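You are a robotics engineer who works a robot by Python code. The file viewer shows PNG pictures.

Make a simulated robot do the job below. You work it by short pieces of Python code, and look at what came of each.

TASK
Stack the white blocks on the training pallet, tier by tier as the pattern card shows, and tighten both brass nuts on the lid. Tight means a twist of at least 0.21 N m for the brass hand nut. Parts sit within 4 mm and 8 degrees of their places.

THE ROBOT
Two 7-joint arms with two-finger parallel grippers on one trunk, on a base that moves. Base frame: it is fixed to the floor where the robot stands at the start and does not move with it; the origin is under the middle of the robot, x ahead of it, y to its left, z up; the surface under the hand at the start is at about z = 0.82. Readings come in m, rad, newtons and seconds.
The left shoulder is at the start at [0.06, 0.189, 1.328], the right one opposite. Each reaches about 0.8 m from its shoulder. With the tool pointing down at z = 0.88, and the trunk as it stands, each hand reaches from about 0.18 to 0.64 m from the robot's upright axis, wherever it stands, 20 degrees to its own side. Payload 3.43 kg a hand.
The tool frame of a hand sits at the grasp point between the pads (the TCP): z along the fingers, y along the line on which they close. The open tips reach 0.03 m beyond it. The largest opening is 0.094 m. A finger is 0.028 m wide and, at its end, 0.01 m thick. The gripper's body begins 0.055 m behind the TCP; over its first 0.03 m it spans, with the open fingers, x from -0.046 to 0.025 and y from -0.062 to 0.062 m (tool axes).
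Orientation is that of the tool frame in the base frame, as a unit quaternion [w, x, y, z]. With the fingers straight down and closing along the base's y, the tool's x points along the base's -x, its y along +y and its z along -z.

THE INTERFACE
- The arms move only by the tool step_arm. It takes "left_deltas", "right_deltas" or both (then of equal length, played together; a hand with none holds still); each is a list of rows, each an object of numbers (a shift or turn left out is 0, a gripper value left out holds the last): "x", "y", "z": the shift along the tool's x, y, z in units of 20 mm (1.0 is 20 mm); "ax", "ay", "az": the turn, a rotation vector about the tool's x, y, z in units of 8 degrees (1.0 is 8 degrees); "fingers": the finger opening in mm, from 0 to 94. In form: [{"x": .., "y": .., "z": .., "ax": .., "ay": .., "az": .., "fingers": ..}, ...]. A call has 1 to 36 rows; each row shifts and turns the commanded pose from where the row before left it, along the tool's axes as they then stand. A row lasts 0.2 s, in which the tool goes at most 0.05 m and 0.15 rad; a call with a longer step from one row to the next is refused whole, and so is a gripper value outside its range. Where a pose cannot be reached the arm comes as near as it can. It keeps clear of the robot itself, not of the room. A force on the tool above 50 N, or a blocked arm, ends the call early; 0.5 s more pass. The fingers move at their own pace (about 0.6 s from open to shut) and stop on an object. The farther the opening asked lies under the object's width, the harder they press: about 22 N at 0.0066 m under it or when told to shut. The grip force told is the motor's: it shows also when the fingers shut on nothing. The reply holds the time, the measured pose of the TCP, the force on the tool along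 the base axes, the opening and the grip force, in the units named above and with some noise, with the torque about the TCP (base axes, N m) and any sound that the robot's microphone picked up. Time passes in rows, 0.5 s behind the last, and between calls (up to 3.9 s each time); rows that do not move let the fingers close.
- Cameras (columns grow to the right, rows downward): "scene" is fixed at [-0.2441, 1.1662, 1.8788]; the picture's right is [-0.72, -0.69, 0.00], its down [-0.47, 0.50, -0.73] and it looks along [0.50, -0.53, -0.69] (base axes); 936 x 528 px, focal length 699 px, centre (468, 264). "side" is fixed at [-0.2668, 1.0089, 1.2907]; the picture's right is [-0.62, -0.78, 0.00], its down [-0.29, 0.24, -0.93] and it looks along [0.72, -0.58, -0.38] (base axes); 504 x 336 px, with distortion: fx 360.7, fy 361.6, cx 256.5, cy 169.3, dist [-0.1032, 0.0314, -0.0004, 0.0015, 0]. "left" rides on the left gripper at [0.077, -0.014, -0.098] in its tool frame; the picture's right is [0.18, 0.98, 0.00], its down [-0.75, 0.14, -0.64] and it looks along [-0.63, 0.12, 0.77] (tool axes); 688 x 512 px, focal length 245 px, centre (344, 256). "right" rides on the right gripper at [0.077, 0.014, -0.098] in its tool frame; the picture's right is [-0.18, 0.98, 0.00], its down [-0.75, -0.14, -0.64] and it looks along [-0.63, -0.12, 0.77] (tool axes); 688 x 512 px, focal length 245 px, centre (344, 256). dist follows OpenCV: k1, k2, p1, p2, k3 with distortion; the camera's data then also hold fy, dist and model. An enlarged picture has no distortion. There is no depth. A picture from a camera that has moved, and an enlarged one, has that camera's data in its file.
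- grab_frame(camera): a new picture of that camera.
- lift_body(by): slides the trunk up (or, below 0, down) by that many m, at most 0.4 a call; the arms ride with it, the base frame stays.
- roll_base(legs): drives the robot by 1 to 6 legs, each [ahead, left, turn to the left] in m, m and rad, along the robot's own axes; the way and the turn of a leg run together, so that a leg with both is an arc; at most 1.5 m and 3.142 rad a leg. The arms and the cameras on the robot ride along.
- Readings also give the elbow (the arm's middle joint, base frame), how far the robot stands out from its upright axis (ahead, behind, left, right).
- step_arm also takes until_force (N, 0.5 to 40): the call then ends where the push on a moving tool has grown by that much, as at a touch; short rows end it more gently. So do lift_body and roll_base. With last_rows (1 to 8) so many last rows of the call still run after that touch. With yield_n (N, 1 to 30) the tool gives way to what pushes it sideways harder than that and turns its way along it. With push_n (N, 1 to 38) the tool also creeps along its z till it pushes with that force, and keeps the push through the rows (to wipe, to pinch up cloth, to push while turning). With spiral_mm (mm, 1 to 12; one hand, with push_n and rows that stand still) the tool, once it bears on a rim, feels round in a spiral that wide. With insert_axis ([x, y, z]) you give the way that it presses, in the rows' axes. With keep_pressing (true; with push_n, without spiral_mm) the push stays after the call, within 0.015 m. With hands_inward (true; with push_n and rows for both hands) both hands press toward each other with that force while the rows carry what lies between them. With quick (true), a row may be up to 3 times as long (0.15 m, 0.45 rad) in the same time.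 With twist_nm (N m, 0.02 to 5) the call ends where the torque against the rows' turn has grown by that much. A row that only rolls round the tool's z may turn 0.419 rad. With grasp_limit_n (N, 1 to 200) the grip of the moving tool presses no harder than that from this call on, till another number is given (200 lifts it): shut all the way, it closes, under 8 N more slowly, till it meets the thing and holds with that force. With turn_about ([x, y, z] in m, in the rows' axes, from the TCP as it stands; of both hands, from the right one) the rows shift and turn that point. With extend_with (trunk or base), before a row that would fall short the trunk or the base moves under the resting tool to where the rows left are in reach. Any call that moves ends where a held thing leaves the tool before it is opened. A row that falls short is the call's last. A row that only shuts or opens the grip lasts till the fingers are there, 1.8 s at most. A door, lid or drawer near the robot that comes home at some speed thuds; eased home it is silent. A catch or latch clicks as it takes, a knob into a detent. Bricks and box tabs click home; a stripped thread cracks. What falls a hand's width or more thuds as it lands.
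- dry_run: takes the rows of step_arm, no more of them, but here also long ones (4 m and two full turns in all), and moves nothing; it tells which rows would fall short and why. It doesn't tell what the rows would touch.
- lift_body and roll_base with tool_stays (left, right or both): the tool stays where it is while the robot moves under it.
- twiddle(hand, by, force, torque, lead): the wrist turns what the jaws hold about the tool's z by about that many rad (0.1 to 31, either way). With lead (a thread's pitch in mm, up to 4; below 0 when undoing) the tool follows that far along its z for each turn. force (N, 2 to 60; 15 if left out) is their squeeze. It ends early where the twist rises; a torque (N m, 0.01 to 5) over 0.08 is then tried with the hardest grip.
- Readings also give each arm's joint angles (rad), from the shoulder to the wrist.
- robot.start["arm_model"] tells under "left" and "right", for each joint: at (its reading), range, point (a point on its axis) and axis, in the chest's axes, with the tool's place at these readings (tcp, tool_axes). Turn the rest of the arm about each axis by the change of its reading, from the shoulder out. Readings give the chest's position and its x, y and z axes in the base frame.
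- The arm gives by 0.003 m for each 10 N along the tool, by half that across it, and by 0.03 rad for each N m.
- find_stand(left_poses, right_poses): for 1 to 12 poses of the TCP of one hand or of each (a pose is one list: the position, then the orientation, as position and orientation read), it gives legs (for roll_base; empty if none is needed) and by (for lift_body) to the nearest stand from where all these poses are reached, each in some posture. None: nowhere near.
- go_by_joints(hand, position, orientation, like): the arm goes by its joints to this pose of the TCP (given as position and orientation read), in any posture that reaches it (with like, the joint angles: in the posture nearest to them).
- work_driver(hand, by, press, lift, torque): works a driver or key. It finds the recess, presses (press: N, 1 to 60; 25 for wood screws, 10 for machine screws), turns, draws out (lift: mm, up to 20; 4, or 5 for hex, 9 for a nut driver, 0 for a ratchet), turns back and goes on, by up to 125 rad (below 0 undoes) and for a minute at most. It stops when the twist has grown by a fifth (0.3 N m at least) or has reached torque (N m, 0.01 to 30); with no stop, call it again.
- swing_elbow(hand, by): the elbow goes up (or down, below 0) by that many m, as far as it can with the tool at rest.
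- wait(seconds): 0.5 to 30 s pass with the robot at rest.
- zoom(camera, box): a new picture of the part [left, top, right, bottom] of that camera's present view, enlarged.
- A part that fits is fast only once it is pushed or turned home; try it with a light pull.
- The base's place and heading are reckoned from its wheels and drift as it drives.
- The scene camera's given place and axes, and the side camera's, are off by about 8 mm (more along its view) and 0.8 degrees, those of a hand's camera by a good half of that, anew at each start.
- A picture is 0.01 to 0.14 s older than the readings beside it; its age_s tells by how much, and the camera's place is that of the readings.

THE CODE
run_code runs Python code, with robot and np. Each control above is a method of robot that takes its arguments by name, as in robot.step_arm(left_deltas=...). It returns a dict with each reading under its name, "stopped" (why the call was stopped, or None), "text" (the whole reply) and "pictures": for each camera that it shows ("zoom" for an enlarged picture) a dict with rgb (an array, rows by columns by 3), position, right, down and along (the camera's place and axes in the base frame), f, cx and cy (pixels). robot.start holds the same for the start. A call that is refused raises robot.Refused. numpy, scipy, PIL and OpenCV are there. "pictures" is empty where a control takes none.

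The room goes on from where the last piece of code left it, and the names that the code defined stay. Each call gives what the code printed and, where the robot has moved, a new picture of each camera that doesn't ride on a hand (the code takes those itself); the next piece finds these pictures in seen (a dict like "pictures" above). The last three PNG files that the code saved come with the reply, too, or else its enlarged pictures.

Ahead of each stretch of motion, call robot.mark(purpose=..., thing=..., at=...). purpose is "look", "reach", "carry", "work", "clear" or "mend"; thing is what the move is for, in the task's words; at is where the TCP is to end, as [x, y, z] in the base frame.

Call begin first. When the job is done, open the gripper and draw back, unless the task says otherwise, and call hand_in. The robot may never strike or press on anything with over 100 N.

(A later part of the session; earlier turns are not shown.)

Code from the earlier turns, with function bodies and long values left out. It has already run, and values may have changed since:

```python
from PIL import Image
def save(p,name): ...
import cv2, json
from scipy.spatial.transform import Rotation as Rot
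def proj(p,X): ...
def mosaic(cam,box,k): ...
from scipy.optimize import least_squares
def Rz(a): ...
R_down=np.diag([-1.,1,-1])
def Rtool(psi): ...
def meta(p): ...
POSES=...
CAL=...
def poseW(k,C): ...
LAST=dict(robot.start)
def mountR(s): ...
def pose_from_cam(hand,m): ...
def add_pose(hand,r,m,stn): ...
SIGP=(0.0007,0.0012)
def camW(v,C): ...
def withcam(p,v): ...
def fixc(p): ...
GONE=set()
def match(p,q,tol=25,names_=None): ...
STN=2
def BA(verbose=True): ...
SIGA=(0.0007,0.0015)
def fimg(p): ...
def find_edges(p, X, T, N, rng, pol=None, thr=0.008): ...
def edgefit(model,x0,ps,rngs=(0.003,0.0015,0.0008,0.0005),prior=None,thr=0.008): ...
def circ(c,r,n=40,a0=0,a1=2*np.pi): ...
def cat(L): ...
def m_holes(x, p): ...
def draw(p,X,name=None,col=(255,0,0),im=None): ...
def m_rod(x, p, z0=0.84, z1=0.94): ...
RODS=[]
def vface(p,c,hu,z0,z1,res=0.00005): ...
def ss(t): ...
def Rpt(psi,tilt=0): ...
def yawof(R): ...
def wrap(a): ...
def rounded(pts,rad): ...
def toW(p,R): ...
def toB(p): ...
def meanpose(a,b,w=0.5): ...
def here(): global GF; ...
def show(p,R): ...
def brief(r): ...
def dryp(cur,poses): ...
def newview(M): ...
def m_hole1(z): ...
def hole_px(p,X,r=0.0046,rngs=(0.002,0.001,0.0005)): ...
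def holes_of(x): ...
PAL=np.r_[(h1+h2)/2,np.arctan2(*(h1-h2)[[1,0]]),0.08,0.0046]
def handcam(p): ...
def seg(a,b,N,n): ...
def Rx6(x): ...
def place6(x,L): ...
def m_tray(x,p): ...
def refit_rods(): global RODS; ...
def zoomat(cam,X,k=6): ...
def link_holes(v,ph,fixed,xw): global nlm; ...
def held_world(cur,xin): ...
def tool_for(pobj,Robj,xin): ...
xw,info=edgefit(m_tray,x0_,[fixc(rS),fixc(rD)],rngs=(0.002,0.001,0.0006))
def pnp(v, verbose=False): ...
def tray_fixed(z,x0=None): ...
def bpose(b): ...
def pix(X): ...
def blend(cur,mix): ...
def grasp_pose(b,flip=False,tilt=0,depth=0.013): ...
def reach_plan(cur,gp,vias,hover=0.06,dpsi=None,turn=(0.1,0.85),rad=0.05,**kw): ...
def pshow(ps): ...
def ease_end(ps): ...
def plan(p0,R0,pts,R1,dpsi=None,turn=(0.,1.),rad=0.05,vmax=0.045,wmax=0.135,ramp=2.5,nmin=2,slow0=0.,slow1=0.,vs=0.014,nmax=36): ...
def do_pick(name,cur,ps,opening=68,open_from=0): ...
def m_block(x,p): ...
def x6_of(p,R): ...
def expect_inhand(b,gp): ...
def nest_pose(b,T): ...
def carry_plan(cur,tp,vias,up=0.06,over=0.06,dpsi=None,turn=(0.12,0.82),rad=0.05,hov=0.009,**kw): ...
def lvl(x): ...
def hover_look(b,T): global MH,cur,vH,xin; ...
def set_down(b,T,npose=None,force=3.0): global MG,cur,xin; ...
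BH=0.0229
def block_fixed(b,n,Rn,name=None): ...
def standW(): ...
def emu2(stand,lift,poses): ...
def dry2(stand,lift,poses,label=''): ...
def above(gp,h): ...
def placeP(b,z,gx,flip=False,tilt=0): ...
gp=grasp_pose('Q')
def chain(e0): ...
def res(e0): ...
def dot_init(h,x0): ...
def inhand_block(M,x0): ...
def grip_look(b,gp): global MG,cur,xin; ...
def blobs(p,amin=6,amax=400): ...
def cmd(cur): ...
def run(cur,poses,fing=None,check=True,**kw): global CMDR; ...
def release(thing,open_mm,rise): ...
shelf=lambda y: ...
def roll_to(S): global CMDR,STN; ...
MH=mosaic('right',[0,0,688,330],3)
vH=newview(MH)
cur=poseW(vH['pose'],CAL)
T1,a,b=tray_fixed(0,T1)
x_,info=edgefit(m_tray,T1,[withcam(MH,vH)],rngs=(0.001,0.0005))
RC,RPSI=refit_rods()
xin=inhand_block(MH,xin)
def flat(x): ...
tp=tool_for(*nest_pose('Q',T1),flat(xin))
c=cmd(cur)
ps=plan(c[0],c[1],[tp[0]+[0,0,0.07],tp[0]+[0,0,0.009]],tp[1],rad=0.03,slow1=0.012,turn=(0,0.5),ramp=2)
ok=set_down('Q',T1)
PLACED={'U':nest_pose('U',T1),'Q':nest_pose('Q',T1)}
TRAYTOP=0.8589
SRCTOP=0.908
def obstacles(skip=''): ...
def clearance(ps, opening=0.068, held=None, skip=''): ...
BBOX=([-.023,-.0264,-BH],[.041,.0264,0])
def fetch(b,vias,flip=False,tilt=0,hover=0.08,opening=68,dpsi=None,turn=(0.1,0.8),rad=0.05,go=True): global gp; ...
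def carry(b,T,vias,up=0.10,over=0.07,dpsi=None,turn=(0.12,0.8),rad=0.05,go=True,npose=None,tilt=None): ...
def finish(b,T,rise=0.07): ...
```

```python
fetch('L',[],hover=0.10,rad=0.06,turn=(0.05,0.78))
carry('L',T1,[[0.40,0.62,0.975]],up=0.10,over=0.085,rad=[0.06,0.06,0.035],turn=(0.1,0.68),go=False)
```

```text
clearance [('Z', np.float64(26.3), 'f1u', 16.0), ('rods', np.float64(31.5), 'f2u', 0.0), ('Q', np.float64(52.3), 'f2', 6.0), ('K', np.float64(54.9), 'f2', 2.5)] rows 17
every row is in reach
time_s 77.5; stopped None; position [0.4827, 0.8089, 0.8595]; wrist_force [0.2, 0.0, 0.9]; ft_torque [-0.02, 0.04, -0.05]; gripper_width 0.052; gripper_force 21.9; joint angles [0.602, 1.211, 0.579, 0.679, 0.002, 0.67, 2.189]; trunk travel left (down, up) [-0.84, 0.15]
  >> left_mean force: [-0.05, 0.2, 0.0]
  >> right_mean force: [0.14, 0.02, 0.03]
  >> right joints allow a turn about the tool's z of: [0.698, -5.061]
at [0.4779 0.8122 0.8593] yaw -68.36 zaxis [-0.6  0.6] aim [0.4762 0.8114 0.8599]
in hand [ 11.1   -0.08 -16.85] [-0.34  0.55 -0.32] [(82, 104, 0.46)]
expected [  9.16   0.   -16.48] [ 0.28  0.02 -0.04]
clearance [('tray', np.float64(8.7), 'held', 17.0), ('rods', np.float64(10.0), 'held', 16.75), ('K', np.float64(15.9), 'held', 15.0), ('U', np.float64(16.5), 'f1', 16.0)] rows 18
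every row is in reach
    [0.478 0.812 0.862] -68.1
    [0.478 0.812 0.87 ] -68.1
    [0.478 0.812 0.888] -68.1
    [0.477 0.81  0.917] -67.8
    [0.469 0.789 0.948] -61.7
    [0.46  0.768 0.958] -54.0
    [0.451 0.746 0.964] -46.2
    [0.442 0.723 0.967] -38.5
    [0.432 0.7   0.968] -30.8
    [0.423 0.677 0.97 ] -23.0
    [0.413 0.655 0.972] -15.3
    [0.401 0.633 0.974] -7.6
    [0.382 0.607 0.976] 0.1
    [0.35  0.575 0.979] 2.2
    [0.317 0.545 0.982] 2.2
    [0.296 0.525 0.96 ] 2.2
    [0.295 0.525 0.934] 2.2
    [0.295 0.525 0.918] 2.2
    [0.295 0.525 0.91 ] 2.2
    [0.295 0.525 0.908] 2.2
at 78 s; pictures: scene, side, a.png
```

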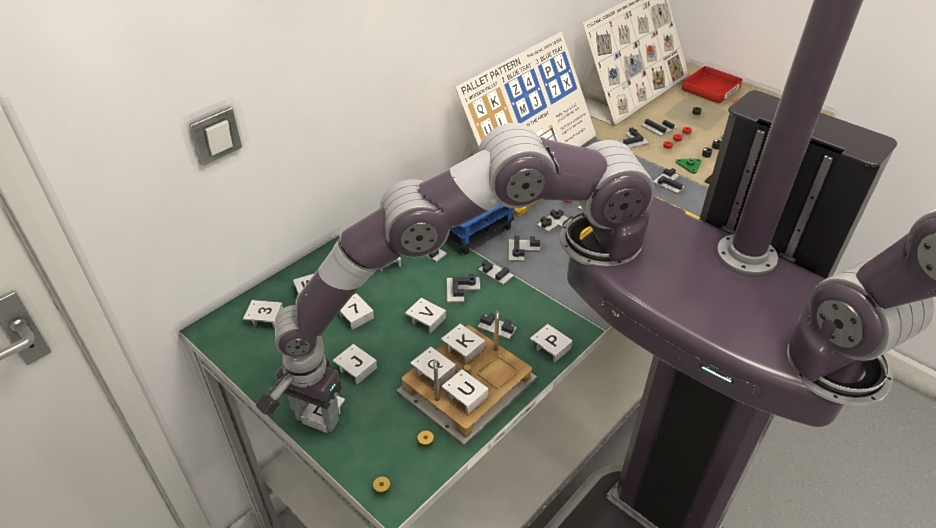

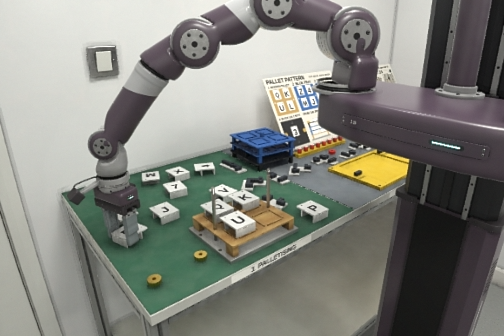

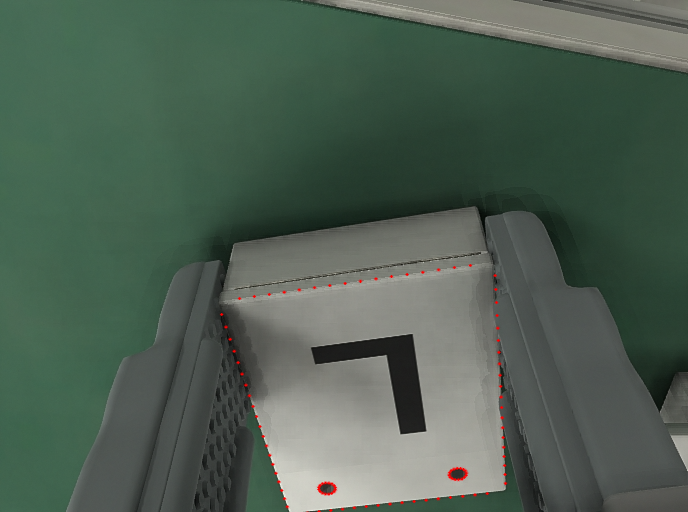

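```python
_clear0=clearance
def lagged(ps,tau=1.0):
    dense=[meanpose(a,b,t) for a,b in zip(ps[:-1],ps[1:]) for t in (0,.25,.5,.75)]+[ps[-1]]*16
    s=ps[0];out=[];al=1-np.exp(-0.25/tau)
    for i,q in enumerate(dense):
        s=meanpose(s,q,al)
        if i%4==0: out.append(s)
    return out
def clearance(ps,*a,**k): return min(_clear0(ps,*a,**k),_clear0(lagged(ps),*a,**k))
carry('L',T1,[[0.41,0.61,0.98]],up=0.10,over=0.085,rad=[0.06,0.06,0.035],turn=(0.1,0.66))
hover_look('L',T1)
```

```text
clearance [('tray', np.float64(8.7), 'held', 17.0), ('rods', np.float64(10.0), 'held', 14.5), ('K', np.float64(15.9), 'held', 15.0), ('U', np.float64(16.5), 'f1', 16.0)] rows 18
clearance [('tray', np.float64(9.0), 'held', 20.0), ('rods', np.float64(10.0), 'held', 20.0), ('K', np.float64(14.3), 'held', 15.75), ('U', np.float64(16.2), 'f1', 17.25)] rows 21
every row is in reach
time_s 82.9; stopped None; position [0.2961, 0.5226, 0.908]; wrist_force [-0.1, -0.7, 0.1]; ft_torque [0.01, 0.02, 0.01]; gripper_width 0.052; gripper_force 21.6; joint angles [0.607, 0.705, 0.812, 2.173, -0.005, -0.543, 0.965]; trunk travel left (down, up) [-0.84, 0.15]
  >> right joints allow a turn about the tool's z of: [1.92, -3.84]
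{'Pl': array([-1. , -0.8]), 'Pr': array([-0.7, -0.7])}
pnp n 2 dp [-0.57 -0.33  0.11 -1.39  0.22  0.98] max res 0.4
in hand [ 11.41  -0.28 -17.27] [-0.03  0.78 -0.42] [(90, 104, 0.54)]
tray seen - known [ 0.39 -0.36 -0.64] -0.01 [(58, 160, 0.42)]
block - nest (mm) [-0.62  0.49  9.08] yaw [-0.04  0.56 -0.2 ] tool [0.2938 0.5255 0.9082] yaw 1.81 zaxis [-3.4 -4.1]
at 83 s; pictures: scene, side, a.png
```

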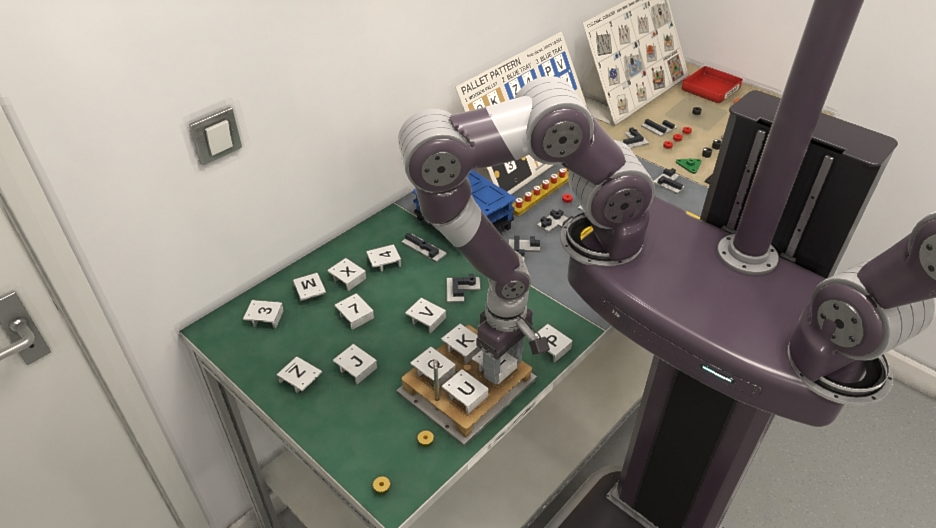

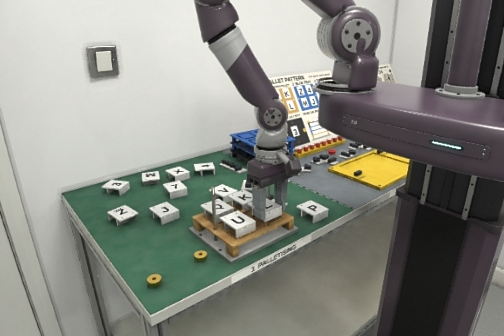

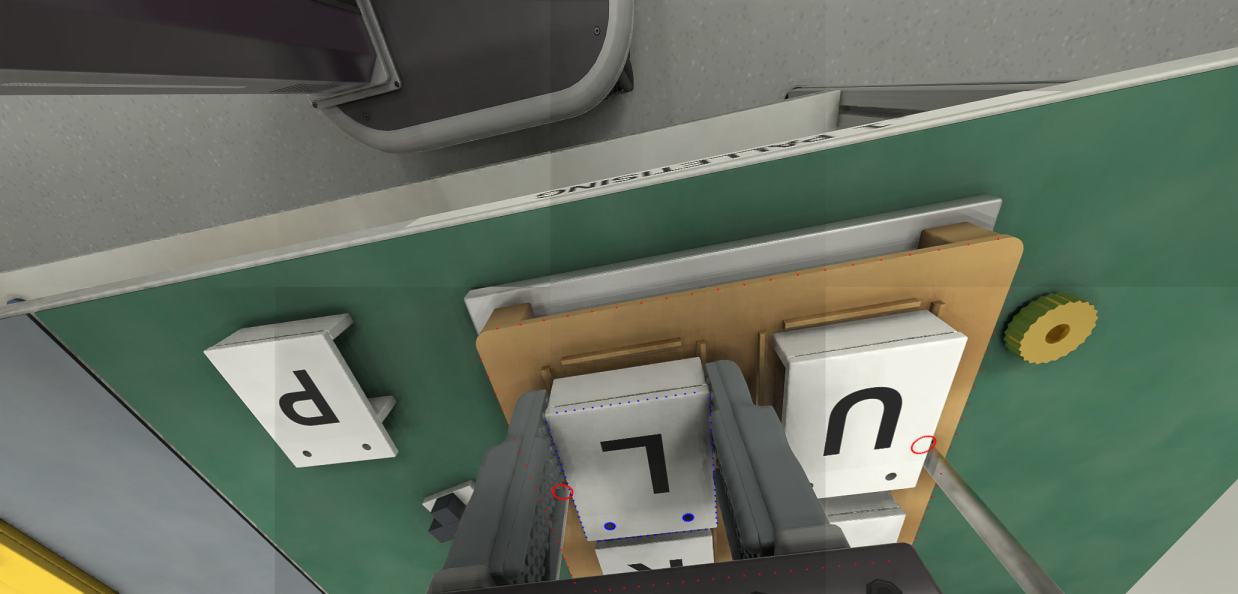

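```python
def pnp2(v,M,T,use_holes=False):
    # pose from dots, the tray's outer edges and the readings
    k=v['pose'];q_=POSES[k];dA=np.concatenate([q_['pa']-q_['p'],Rot.from_matrix(q_['Ra']@q_['R'].T).as_rotvec()])
    X=np.array([CAL['P'][n] for n in v['obs']]).reshape(-1,3);U=np.array(list(v['obs'].values())).reshape(-1,3)
    pnp(v);Xm,Tm,Nm,_=m_tray(T,None)
    if not use_holes: Xm,Tm,Nm=Xm[80:],Tm[80:],Nm[80:]
    fimg(M)
    for rng in (0.0018,0.001,0.0005):
        e=find_edges(withcam(M,v),Xm,Tm,Nm,rng)
        def res(d):
            CAL['dp'][k]=d;ee=d-dA;q=camW(v,CAL);r=[d[:3]/SIGP[0],d[3:]/SIGP[1],ee[:3]/SIGA[0],ee[3:]/SIGA[1]]
            r.append((((proj(q,Xm)-e[0])*e[1]).sum(1))[e[2]]/(rng/0.0005*0.8))
            if len(X): r.append(((proj(q,X)-U[:,:2])/U[:,2:]).ravel())
            return np.concatenate(r)
        sol=least_squares(res,CAL['dp'][k],x_scale=0.001,loss='cauchy',f_scale=2);CAL['dp'][k]=sol.x.copy()
    rr=(((proj(camW(v,CAL),Xm)-e[0])*e[1]).sum(1));good=e[2]&(np.abs(rr)<1)
    print('pnp2 dots',len(X),'edges',int(good.sum()),'dp',(sol.x*1000).round(2));return poseW(k,CAL)
def newview(M,verbose=False):
    k=add_pose('right',LAST,M,STN);q_=POSES[k]
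    CAL['dp'][k]=0.5*np.concatenate([q_['pa']-q_['p'],Rot.from_matrix(q_['Ra']@q_['R'].T).as_rotvec()])
    v=dict(cam='right',m=meta(M),pose=k);q=camW(v,CAL);v['obs']=match(M,q,tol=16)
    if verbose: print({n:np.round(np.array(o[:2])-proj(q,CAL['P'][n])[0],1) for n,o in v['obs'].items()})
    return v
def hover_look(b,T,npose=None):
    global xin,cur,MH,vH
    MH=mosaic('right',[0,0,688,330],3);vH=newview(MH);cur=pnp2(vH,MH,T)
    xin=inhand_block(MH,xin);a,Rb=held_world(cur,xin);n,Rn=npose or nest_pose(b,T)
    pw=withcam(MH,vH)
    print('block - nest (mm)',((a-n)*1000).round(2),'yaw',np.degrees(x6_of(a,Rb@Rn.T)[3:]).round(2),'tool',show(*cur))
    im=draw(pw,m_tray(T,None)[0]);im=draw(handcam(MH),m_block(xin,None)[0],im=im,col=(0,0,255))
    Image.fromarray(cv2.resize(im,None,fx=0.5,fy=0.5,interpolation=cv2.INTER_AREA)).save('a.png')
def set_down(b,T,npose=None,force=3.0):
    global cur,xin,MG
    n,Rn=npose or nest_pose(b,T);a,Rb=held_world(cur,xin);dyaw=-x6_of(a,Rb@Rn.T)[3]
    R1=Rz(dyaw)@cur[1];p1=n-(R1@R_down)@xin[:3];h=cur[0][2]-p1[2]
    d=p1+[0,0,h]-cur[0];zs=[h-0.001,max(h-0.0025,0.0055),0.0045,0.003,0.0015,0.,-0.001,-0.002,-0.003];fr=[0.6,1]+[1]*7
    c=cmd(cur);ps=[(cur[0]+d*f+[0,0,z-h],Rz(dyaw*f)@c[1]) for z,f in zip(zs,fr)]
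    r=run(c,ps,until_force=force)
    MG=mosaic('right',[0,0,688,330],2.5);v=newview(MG);cur=pnp2(v,MG,T)
    xin=inhand_block(MG,xin);a,Rb=held_world(cur,xin);e=(a-n)*1000
    print('SET block - nest (mm)',e.round(2),'yaw',np.degrees(x6_of(a,Rb@Rn.T)[3:]).round(2))
    return abs(e[2])<1.2 and np.abs(e[:2]).max()<2.0
cur=pnp2(vH,MH,T1);print(((held_world(cur,xin)[0]-nest_pose('L',T1)[0])*1000).round(2))
assert set_down('L',T1)
release('white block L',62,0.075);PLACED['L']=nest_pose('L',T1);block_fixed('L',*PLACED['L'],'b.png')
def src_tray(z):
    x0=np.array([PAL[0]-0.0005,PAL[1],z,PAL[3],0.08,0.0046]);XX=m_tray(np.r_[x0[:3],x0[3]+np.pi/2,0,0],None)[0]
    a,b=zoomat('scene',XX),zoomat('side',XX)
    x,info=edgefit(m_holes,x0,[fixc(a),fixc(b)],rngs=(0.003,0.002,0.001,0.0005),prior=[.01,.01,.001,.05,.0002,.0002]);print('source',x,np.degrees(x[3]),info)
    Image.fromarray(np.hstack([draw(fixc(a),m_holes(x,None)[0])[100:430],draw(fixc(b),m_holes(x,None)[0])[:330]])).save('c.png');return x
SR=src_tray(0.908)
```

```text
pnp2 dots 2 edges 30 dp [-0.02 -0.27  0.73  1.54 -0.51 -2.88]
[-0.06  0.55  9.7 ]
time_s 85.2; stopped stopped in row 9 (right hand): the force on the tool changed by as much as was asked; the commanded pose now lies on the row's line, as far along as the tool got; position [0.2971, 0.5221, 0.8988]; wrist_force [-0.7, 0.5, 1.8]; ft_torque [-0.05, -0.09, 0.01]; gripper_width 0.052; gripper_force 22.5; joint angles [0.611, 0.74, 0.822, 2.138, 0.0, -0.553, 0.951]; trunk travel left (down, up) [-0.84, 0.15]
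  >> right joints allow a turn about the tool's z of: [1.92, -3.84]
  >> stopped in row 9 (right hand): the force on the tool changed by as much as was asked; the commanded pose now lies on the row's line, as far along as the tool got
pnp2 dots 2 edges 42 dp [ 0.6  -0.04  1.15  1.14  0.04  0.57]
in hand [ 11.45  -0.24 -17.34] [-0.09  0.63 -0.42] [(86, 104, 0.51)]
SET block - nest (mm) [-0.4   0.26 -0.14] yaw [ 0.43  0.38 -0.26]
time_s 87.1; stopped None; position [0.297, 0.5224, 0.9743]; wrist_force [0.1, -0.7, -0.1]; ft_torque [-0.04, 0.02, 0.01]; gripper_width 0.062; gripper_force 0.1; joint angles [0.625, 0.461, 0.707, 2.393, -0.019, -0.417, 0.955]; trunk travel left (down, up) [-0.84, 0.15]
  >> right joints allow a turn about the tool's z of: [1.92, -0.175]
L fixed cams: off nest (mm) [-1.19  0.75  0.36] deg [ 0.17 -0.23 -0.2 ] [(70, 104, 0.37), (96, 104, 0.33)]
source [ 0.6931  0.2228  0.9081 -0.0776  0.08    0.0045] -4.4461153627936705 [(40, 80, 0.11), (11, 80, 0.58)]
at 87 s; pictures: scene, side, b.png, c.png
```

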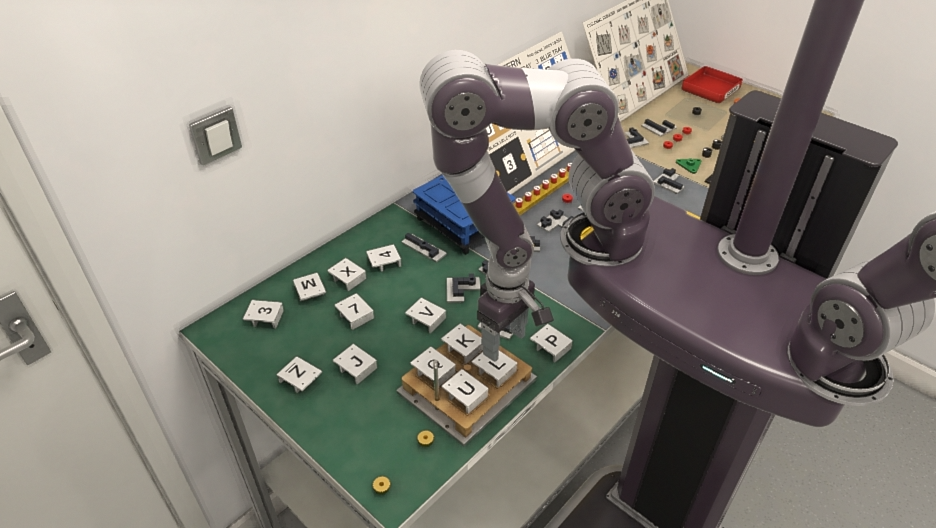

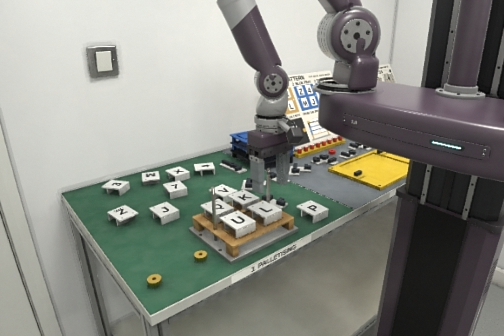

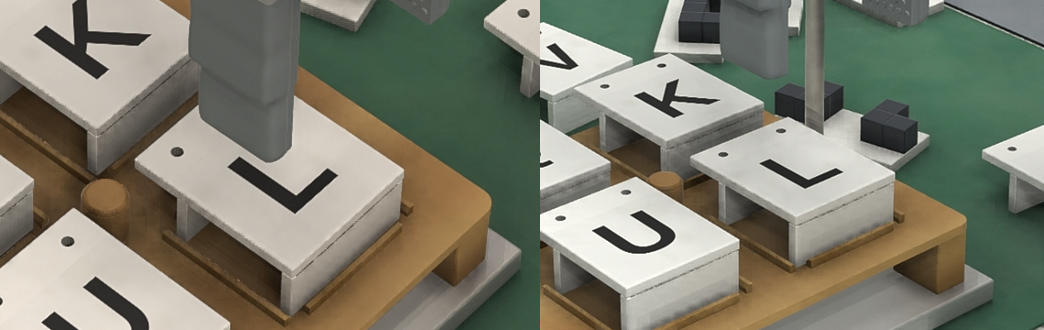

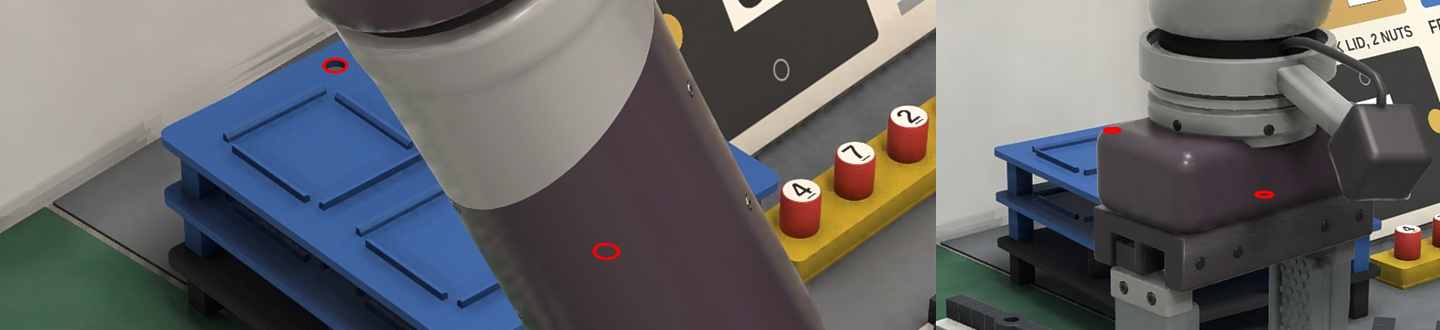

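```python
def reach_tray(name,SR,vias,turn=(0.25,0.88),rad=0.05,go=True,knob=None):
    global cur
    k=SR[:3] if knob is None else knob
    tgt=k+[0,0,0.068];c=cmd(here())
    ps=plan(c[0],c[1],list(vias)+[tgt+[0,0,0.035],tgt],Rtool(SR[3]+np.pi/2),rad=rad,turn=turn,ramp=2.5)
    d=clearance(ps,0.062);t=dryp(c,ps);print(t)
    if not go: pshow(ps);return
    assert d>0.008 and 'every row' in t
    robot.mark(purpose='reach',thing=name,at=toB(k+[0,0,0.035]))
    run(c,ps,fing=[36]*len(ps))
def look_src(SR):
    global cur,MH,vH
    MH=mosaic('right',[60,60,630,340],3);vH=newview(MH,True);cur=pnp(vH,True);p=withcam(MH,vH)
    x,info=edgefit(m_holes,SR,[p],rngs=(0.003,0.002,0.001,0.0005),prior=[.01,.01,.003,.05,.00001,.0002]);print('source',x,np.degrees(x[3]),info,'tool',show(*cur))
    Image.fromarray(cv2.resize(draw(p,m_holes(x,None)[0]),None,fx=0.6,fy=0.6,interpolation=cv2.INTER_AREA)).save('a.png');return x
SR[4]=0.08
reach_tray('blue tray',SR,[[0.297,0.53,1.017],[0.46,0.48,1.02]],rad=[0.03,0.1,0.03])
SR=look_src(SR)
```

```text
clearance [('rods', np.float64(21.5), 'f2', 1.5), ('src', np.float64(35.1), 'f1', 18.0), ('L', np.float64(70.9), 'f2', 0.0), ('U', np.float64(71.5), 'f1', 0.0)] rows 19
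clearance [('rods', np.float64(17.1), 'f2', 2.25), ('src', np.float64(35.6), 'f1', 21.0), ('L', np.float64(70.9), 'f2', 0.0), ('U', np.float64(71.5), 'f1', 0.0)] rows 22
every row is in reach
time_s 91.9; stopped None; position [0.6923, 0.2155, 0.9747]; wrist_force [0.3, -0.7, 0.1]; ft_torque [0.0, 0.01, -0.01]; gripper_width 0.0361; gripper_force 0.1; joint angles [1.953, 1.311, -0.264, 1.384, -0.002, 0.714, -1.836]; trunk travel left (down, up) [-0.84, 0.15]
  >> right joints allow a turn about the tool's z of: [4.712, -1.047]
{}
pnp n 0 dp [ 0.19 -0.62  0.97 -0.    0.42 -0.45] max res None
source [ 0.6926  0.2207  0.9076 -0.0713  0.08    0.0047] -4.087641601017987 [(79, 80, 0.08)] tool [0.6903 0.2203 0.9737] yaw 85.06 zaxis [-3.5  1.6]
at 92 s; pictures: scene, side, a.png
```

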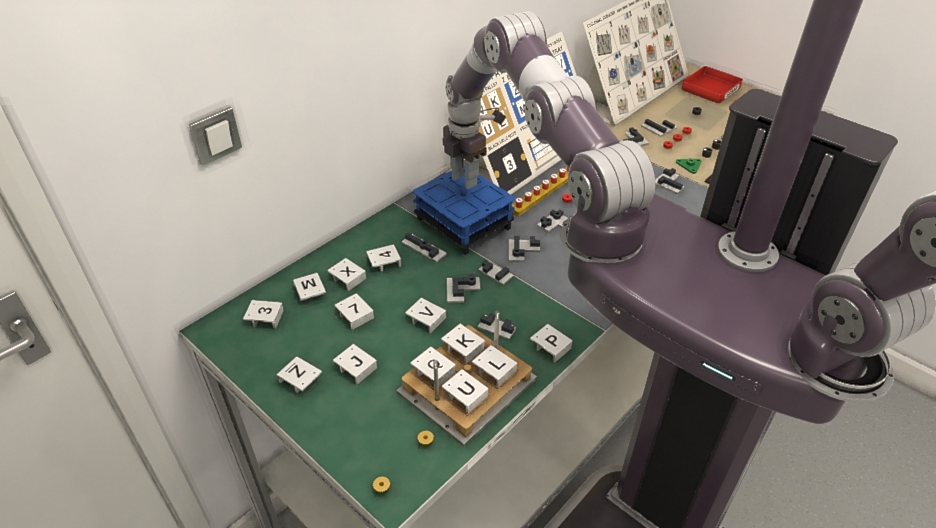

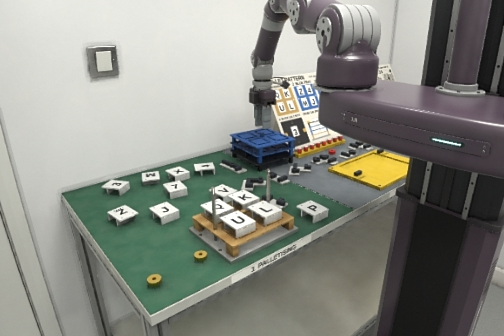

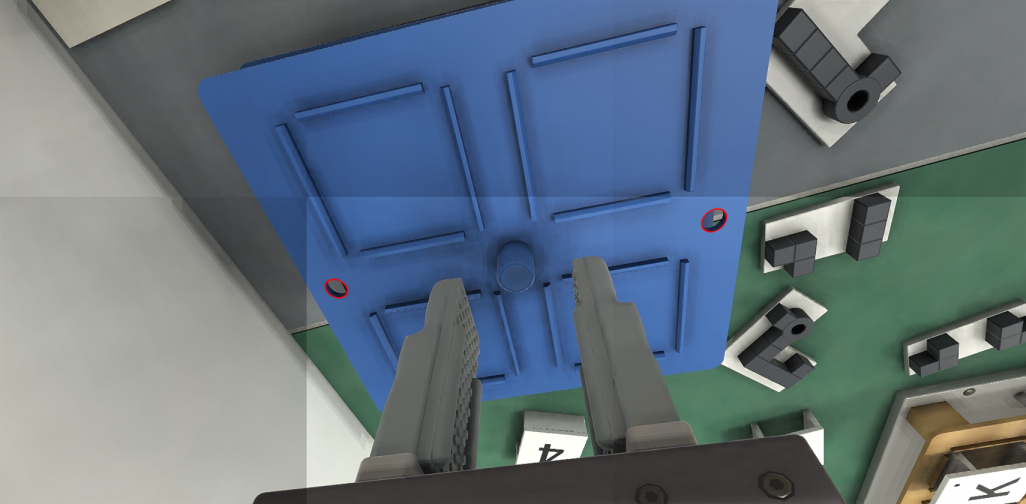

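```python
def grip_tray(name,SR,knob=None):
    global cur,xin,MG
    k=SR[:3] if knob is None else knob
    tgt=k+[0,0,0.0345];c=cmd(cur);dy=wrap(SR[3]+np.pi/2-yawof(cur[1]))
    robot.mark(purpose='reach',thing=name,at=toB(tgt))
    ps=plan(c[0],c[1],[tgt+[0,0,0.018],tgt],Rtool(yawof(c[1])+dy),rad=0.008,vmax=0.012,turn=(0,0.6))
    n=len(ps);run(c,ps+[ps[-1]]*2,fing=[None]*(n+1)+[0])
    MG=mosaic('right',[130,100,560,330],3);cur=here()
    x0=np.r_[Rz(-SR[3]-np.pi/2)@(SR[:3]-k)+[0,0,-0.0345],0,0,0]
    xin,info=edgefit(m_tray,x0,[handcam(MG)],rngs=(0.002,0.001,0.0005));print('in hand',xin*1000,info)
    assert 0.012<LAST['right_gripper_width']<0.016
TBOX=([-.083,-.093,-.030],[.083,.093,0])
def hover_tray(z):
    global cur,xin,MH,vH,xw
    MH=mosaic('right',[0,0,688,330],3);vH=newview(MH);cur=pnp(vH,True)
    xin,info=edgefit(m_tray,xin,[handcam(MH)],rngs=(0.004,0.002,0.001,0.0005));print('in hand',(xin*1000).round(2),info)
    xh_=x6_of(*held_world(cur,xin));print('hand cam',xh_[:3],np.degrees(xh_[3:]))
    xw,a,b=tray_fixed(0,xh_);print('rods',RC,np.degrees(RPSI))
    Image.fromarray(np.hstack([cv2.resize(draw(fixc(a),m_tray(xw,None)[0]),(588,332)),draw(fixc(b),m_tray(xw,None)[0])[:332]])).save('b.png')
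grip_tray('blue tray',SR)
SRCTOP=0.878
c=cmd(cur);tp=tool_for([RC[0],RC[1],0.9735],Rz(RPSI),flat(xin))
ps=plan(c[0],c[1],[c[0]+[0,0,0.08],[0.50,0.50,1.045],tp[0]+[0,0,0.035],tp[0]],Rz(-0.015)@tp[1],rad=[0.04,0.12,0.025],turn=(0.13,0.86),vmax=0.04,wmax=0.12,ramp=3.5,slow0=0.005)
d=clearance(ps[3:-4],0.014,held=(xin,)+TBOX);print(dryp(c,ps));pshow(ps)
```

```text
time_s 93.9; stopped None; position [0.695, 0.2169, 0.942]; wrist_force [-0.6, 0.1, 0.2]; ft_torque [-0.05, 0.01, 0.0]; gripper_width 0.0143; gripper_force 22.0; joint angles [1.95, 1.393, -0.248, 1.307, 0.0, 0.698, -1.852]; trunk travel left (down, up) [-0.844, 0.146]
  >> left_mean force: [0.35, -0.2, -0.33]
  >> right_mean force: [-0.04, 0.38, 0.16]
  >> right joints allow a turn about the tool's z of: [4.887, -1.047]
in hand [ -0.9383  -0.0536 -34.3427  -2.7615  -8.4267   3.4264] [(123, 160, 0.33)]
clearance [('rods', np.float64(18.2), 'held', 15.0), ('src', np.float64(21.0), 'held', 0.0), ('K', np.float64(94.0), 'held', 9.75), ('Q', np.float64(96.5), 'held', 15.0)] rows 16
clearance [('rods', np.float64(18.5), 'held', 18.0), ('src', np.float64(21.0), 'held', 0.0), ('K', np.float64(93.8), 'held', 10.75), ('Q', np.float64(96.4), 'held', 13.25)] rows 19
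every row is in reach
    [0.693 0.222 0.943] 86.4
    [0.693 0.222 0.949] 86.4
    [0.693 0.222 0.96 ] 86.4
    [0.693 0.222 0.981] 86.4
    [0.685 0.234 1.013] 86.4
    [0.663 0.265 1.025] 84.2
    [0.642 0.296 1.028] 77.9
    [0.626 0.319 1.03 ] 71.1
    [0.61  0.342 1.032] 64.2
    [0.594 0.365 1.034] 57.3
    [0.578 0.387 1.036] 50.4
    [0.562 0.41  1.037] 43.6
    [0.546 0.432 1.039] 36.7
    [0.528 0.453 1.041] 29.8
    [0.509 0.473 1.042] 22.9
    [0.488 0.492 1.043] 16.1
    [0.466 0.509 1.044] 9.2
    [0.433 0.528 1.044] 3.0
    [0.396 0.544 1.044] 0.9
    [0.364 0.558 1.043] 0.9
    [0.347 0.565 1.028] 0.9
    [0.346 0.566 1.013] 0.9
    [0.346 0.566 1.008] 0.9
at 94 s; pictures: scene, side, 394_zoom.png, 395_zoom.png, 396_zoom.png
```

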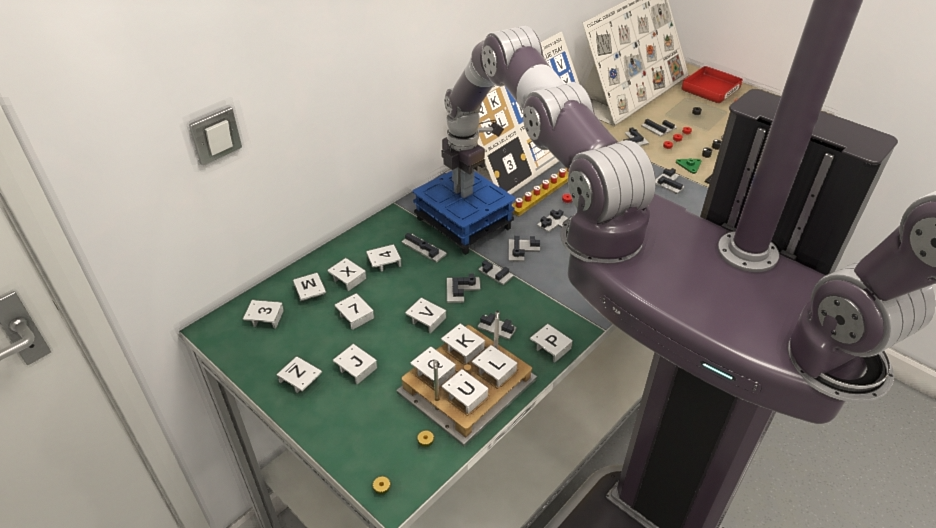

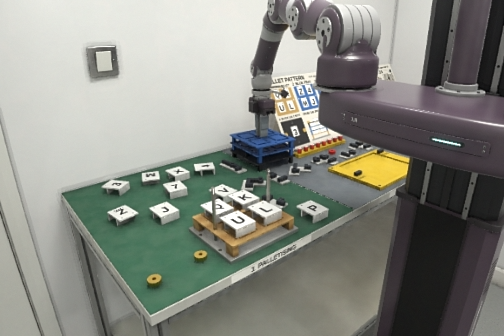

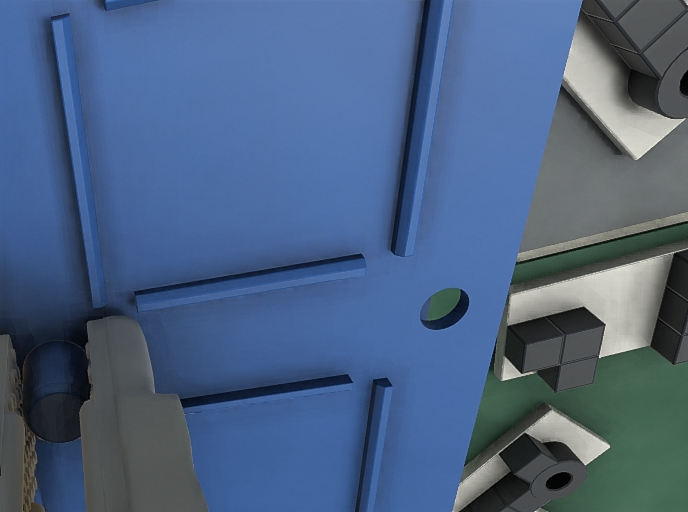

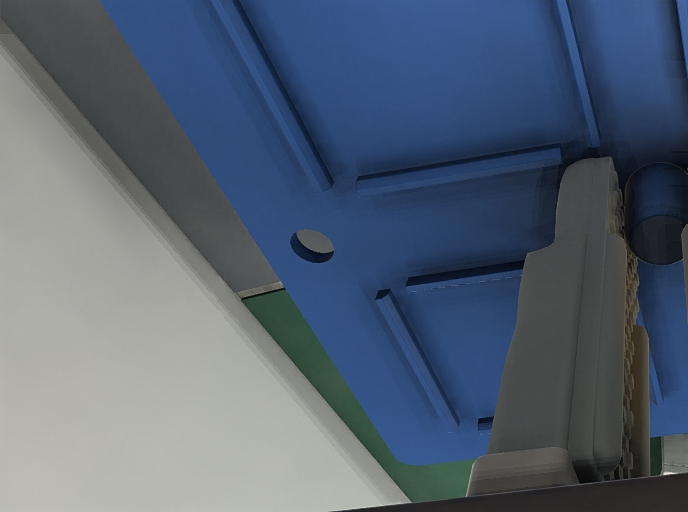

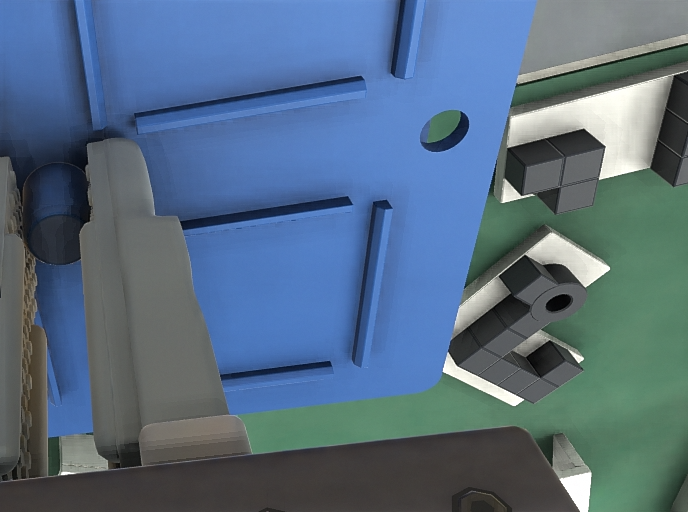

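```python
robot.mark(purpose='carry',thing='blue tray',at=toB([RC[0],RC[1],0.923]))
run(c,ps);hover_tray(0.9735)
```

```text
time_s 99.6; stopped None; position [0.3504, 0.5639, 1.0099]; wrist_force [0.4, 0.5, -0.8]; ft_torque [-0.01, 0.0, 0.0]; gripper_width 0.0143; gripper_force 22.2; joint angles [0.717, 0.152, 0.834, 2.133, 0.23, 0.024, 0.642]; trunk travel left (down, up) [-0.844, 0.146]
  >> right joints allow a turn about the tool's z of: [4.887, -6.283]
pnp n 3 dp [-0.52 -0.4  -0.56  0.09  0.86  0.88] max res 0.3
in hand [ -0.92  -0.02 -34.29   2.75  -5.12   6.75] [(142, 160, 0.32)]
hand cam [0.3469 0.5674 0.9754] [ 0.7649 -0.1752  0.5386]
tray [0.347  0.5671 0.9755] [ 0.7984 -0.1357  0.618 ] [(122, 160, 0.29), (149, 160, 0.23)]
rods [0.3448 0.5658] 1.6026689450094525
at 100 s; pictures: scene, side, b.png
```

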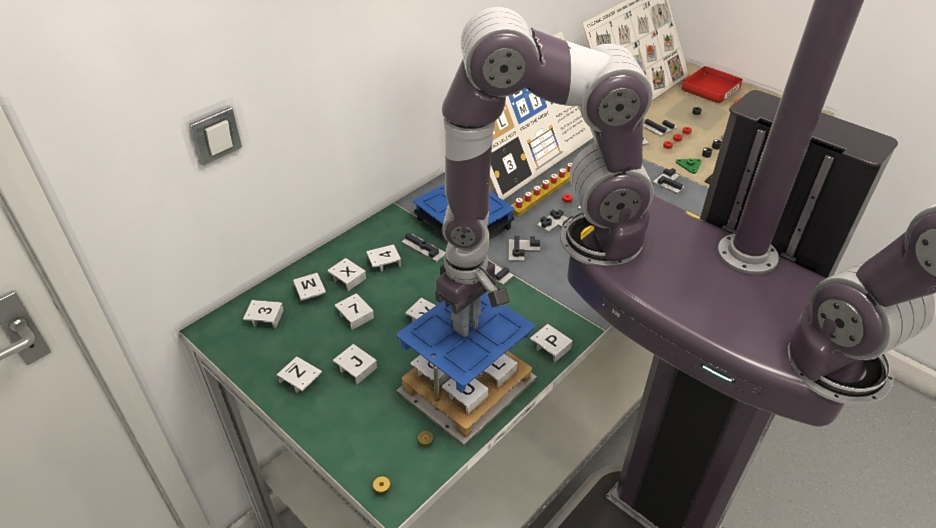

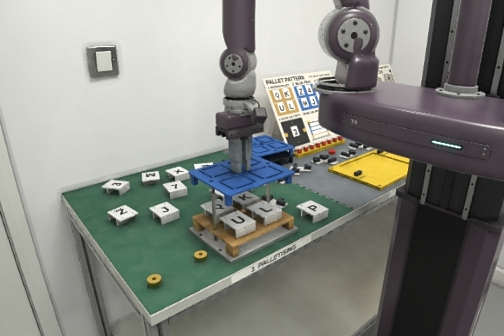

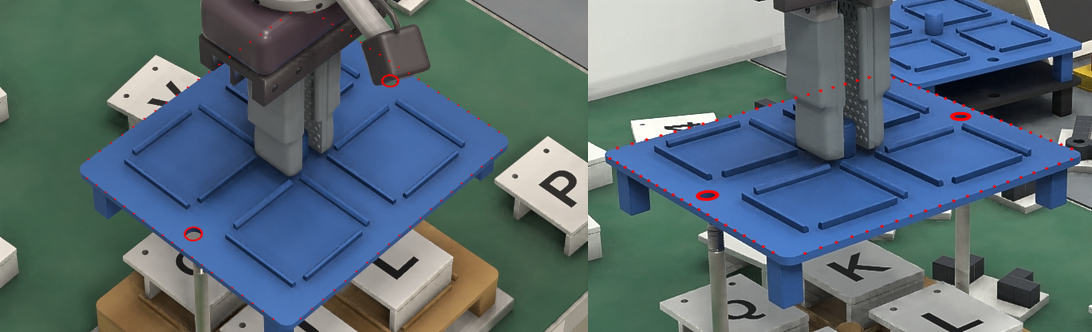

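```python
def align_tray(z):
    global xw
    c=cmd(cur);dy=wrap(RPSI-xw[3]);goal=np.array([RC[0],RC[1],z])
    p1=goal+Rz(dy)@(c[0]-xw[:3])
    ps=plan(c[0],c[1],[p1],Rz(dy)@c[1],vmax=0.004,wmax=0.015,ramp=2);run(c,ps)
def slide_tray(zend,force=5):
    global cur
    c=cmd(cur);dy=wrap(RPSI-xw[3]);goal=np.array([RC[0],RC[1],xw[2]]);top=goal+Rz(dy)@(c[0]-xw[:3]);Dz=xw[2]-zend
    ds=[0.001,0.003,0.005,0.007,0.009]+list(np.arange(0.012,Dz-0.004,0.005))+[Dz-0.002,Dz,Dz+0.002,Dz+0.004]
    ds=[d for i,d in enumerate(ds) if i==0 or d>max(ds[:i])]
    run(c,[(top-[0,0,d],Rz(dy)@c[1]) for d in ds],until_force=force);cur=here()
    x,a,b=tray_fixed(0,np.r_[RC,cur[0][2]+xin[2],RPSI,0,0]);save(b,'a.png');return x
align_tray(0.969);hover_tray(0.969)
err=np.abs(np.r_[xw[:2]-RC,0.08*wrap(xw[3]-RPSI)]);print(err*1000)
if err[0]+err[2]<0.0013 and err[1]<0.001:
    T2=slide_tray(0.8885)
```

```text
time_s 100.5; stopped None; position [0.3485, 0.5638, 1.0039]; wrist_force [0.2, -0.2, -2.6]; ft_torque [0.0, -0.02, -0.04]; gripper_width 0.0143; gripper_force 21.5; joint angles [0.71, 0.14, 0.883, 2.101, 0.237, 0.017, 0.632]; trunk travel left (down, up) [-0.841, 0.149]
  >> right joints allow a turn about the tool's z of: [4.887, -6.283]
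pnp n 3 dp [ 0.29  0.37  0.21  0.92  0.32 -0.4 ] max res 0.3
in hand [ -0.93  -0.02 -34.3    2.67  -5.18   6.64] [(142, 160, 0.28)]
hand cam [0.345  0.5662 0.9695] [ 1.3133 -0.1781  0.533 ]
tray [0.345  0.5663 0.9696] [ 1.2937 -0.2195  0.5808] [(116, 160, 0.25), (146, 160, 0.19)]
rods [0.3448 0.5658] 1.6026689450094525
[0.1136 0.4291 0.4314]
time_s 105.7; stopped stopped in row 23 (right hand): the force on the tool changed by as much as was asked; the commanded pose now lies on the row's line, as far along as the tool got; position [0.3487, 0.5634, 0.9227]; wrist_force [0.2, -0.5, -1.3]; ft_torque [-0.01, 0.0, -0.01]; gripper_width 0.0143; gripper_force 21.8; joint angles [0.71, 0.105, 1.428, 1.597, 0.291, 0.012, 0.571]; trunk travel left (down, up) [-0.841, 0.149]
  >> right joints allow a turn about the tool's z of: [4.887, -6.283]
  >> stopped in row 23 (right hand): the force on the tool changed by as much as was asked; the commanded pose now lies on the row's line, as far along as the tool got
tray [0.3451 0.566  0.8885] [ 1.6418 -0.0066  0.0642] [(93, 160, 0.28), (138, 160, 0.3)]
at 106 s; pictures: scene, side, b.png, a.png
```

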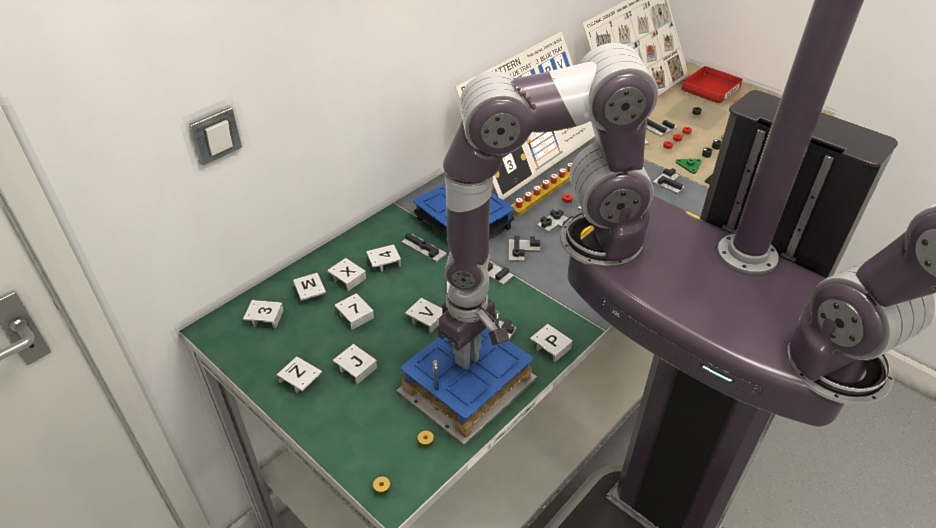

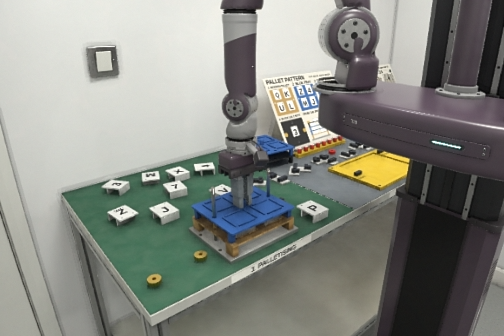

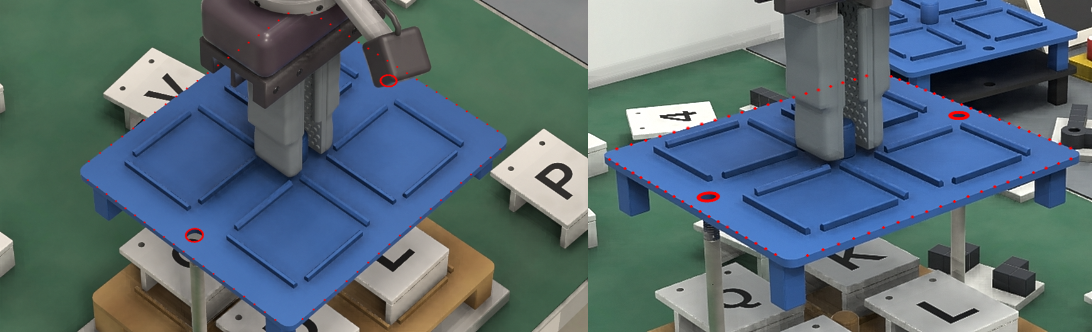

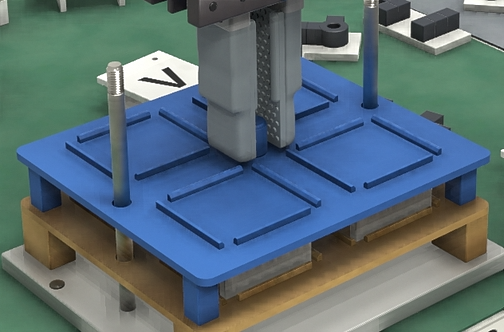

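```python
release('blue tray',30,0.05);TRAYTOP=0.8885
T2,a,b=tray_fixed(0,T2)
fetch('J',[[0.44,0.60,0.975]],hover=0.085,rad=[0.06,0.05],turn=(0.1,0.8))
carry('J',T2,[[0.40,0.585,0.985]],up=0.09,over=0.06,rad=[0.06,0.06,0.035],turn=(0.1,0.66),go=False)
```

```text
time_s 107.4; stopped None; position [0.3475, 0.563, 0.9726]; wrist_force [0.1, -1.1, 1.1]; ft_torque [-0.02, 0.0, -0.03]; gripper_width 0.0305; gripper_force 0.1; joint angles [0.707, 0.098, 1.129, 1.904, 0.274, 0.012, 0.59]; trunk travel left (down, up) [-0.841, 0.149]
  >> right joints allow a turn about the tool's z of: [4.887, -6.283]
tray [0.3448 0.566  0.8883] [1.6448 0.0044 0.0286] [(130, 160, 0.25), (144, 160, 0.23)]
clearance [('Z', np.float64(18.8), 'f1u', 10.0), ('rods', np.float64(20.4), 'f1u', 0.25), ('tray', np.float64(50.8), 'f1', 2.5), ('7', np.float64(65.0), 'f2u', 10.0)] rows 11
clearance [('Z', np.float64(19.0), 'f1u', 13.0), ('rods', np.float64(20.1), 'f1u', 0.75), ('tray', np.float64(48.6), 'f1', 3.5), ('7', np.float64(65.0), 'f2u', 13.0)] rows 14
every row is in reach
time_s 111.0; stopped None; position [0.5352, 0.681, 0.8595]; wrist_force [0.0, -0.3, 1.4]; ft_torque [0.02, -0.06, 0.0]; gripper_width 0.0517; gripper_force 22.2; joint angles [0.869, 1.108, 0.459, 1.21, 0.003, 0.367, 0.658]; trunk travel left (down, up) [-0.841, 0.149]
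  >> left_mean force: [0.14, 0.16, 0.12]
  >> right_mean force: [0.39, 0.21, 0.17]
  >> right joints allow a turn about the tool's z of: [2.269, -3.665]
at [0.531  0.6847 0.8594] yaw 3.88 zaxis [-3.2 -1.1] aim [0.5298 0.6849 0.8599]
in hand [ -9.8   -0.01 -16.78] [ 0.3   0.08 -0.42] [(86, 104, 0.55)]
expected [-10.18   0.   -16.58] [ 0.55  0.05 -0.19]
clearance [('rods', np.float64(7.5), 'f2u', 7.75), ('tray', np.float64(8.7), 'held', 11.0), ('Z', np.float64(30.4), 'f1', 0.0), ('7', np.float64(58.9), 'held', 0.0)] rows 12
clearance [('rods', np.float64(3.1), 'f2u', 8.5), ('tray', np.float64(8.9), 'held', 14.0), ('Z', np.float64(30.4), 'f1', 0.0), ('7', np.float64(58.9), 'held', 0.0)] rows 15
every row is in reach
    [0.531 0.685 0.862] 4.4
    [0.531 0.685 0.871] 4.4
    [0.531 0.685 0.889] 4.4
    [0.526 0.681 0.919] 4.3
    [0.503 0.663 0.95 ] 3.6
    [0.47  0.638 0.966] 2.8
    [0.435 0.611 0.975] 2.0
    [0.399 0.585 0.983] 1.4
    [0.363 0.558 0.986] 1.3
    [0.33  0.535 0.984] 1.3
    [0.317 0.526 0.965] 1.3
    [0.316 0.525 0.948] 1.3
    [0.316 0.525 0.94 ] 1.3
    [0.316 0.525 0.937] 1.3
at 111 s; pictures: scene, side, a.png
```

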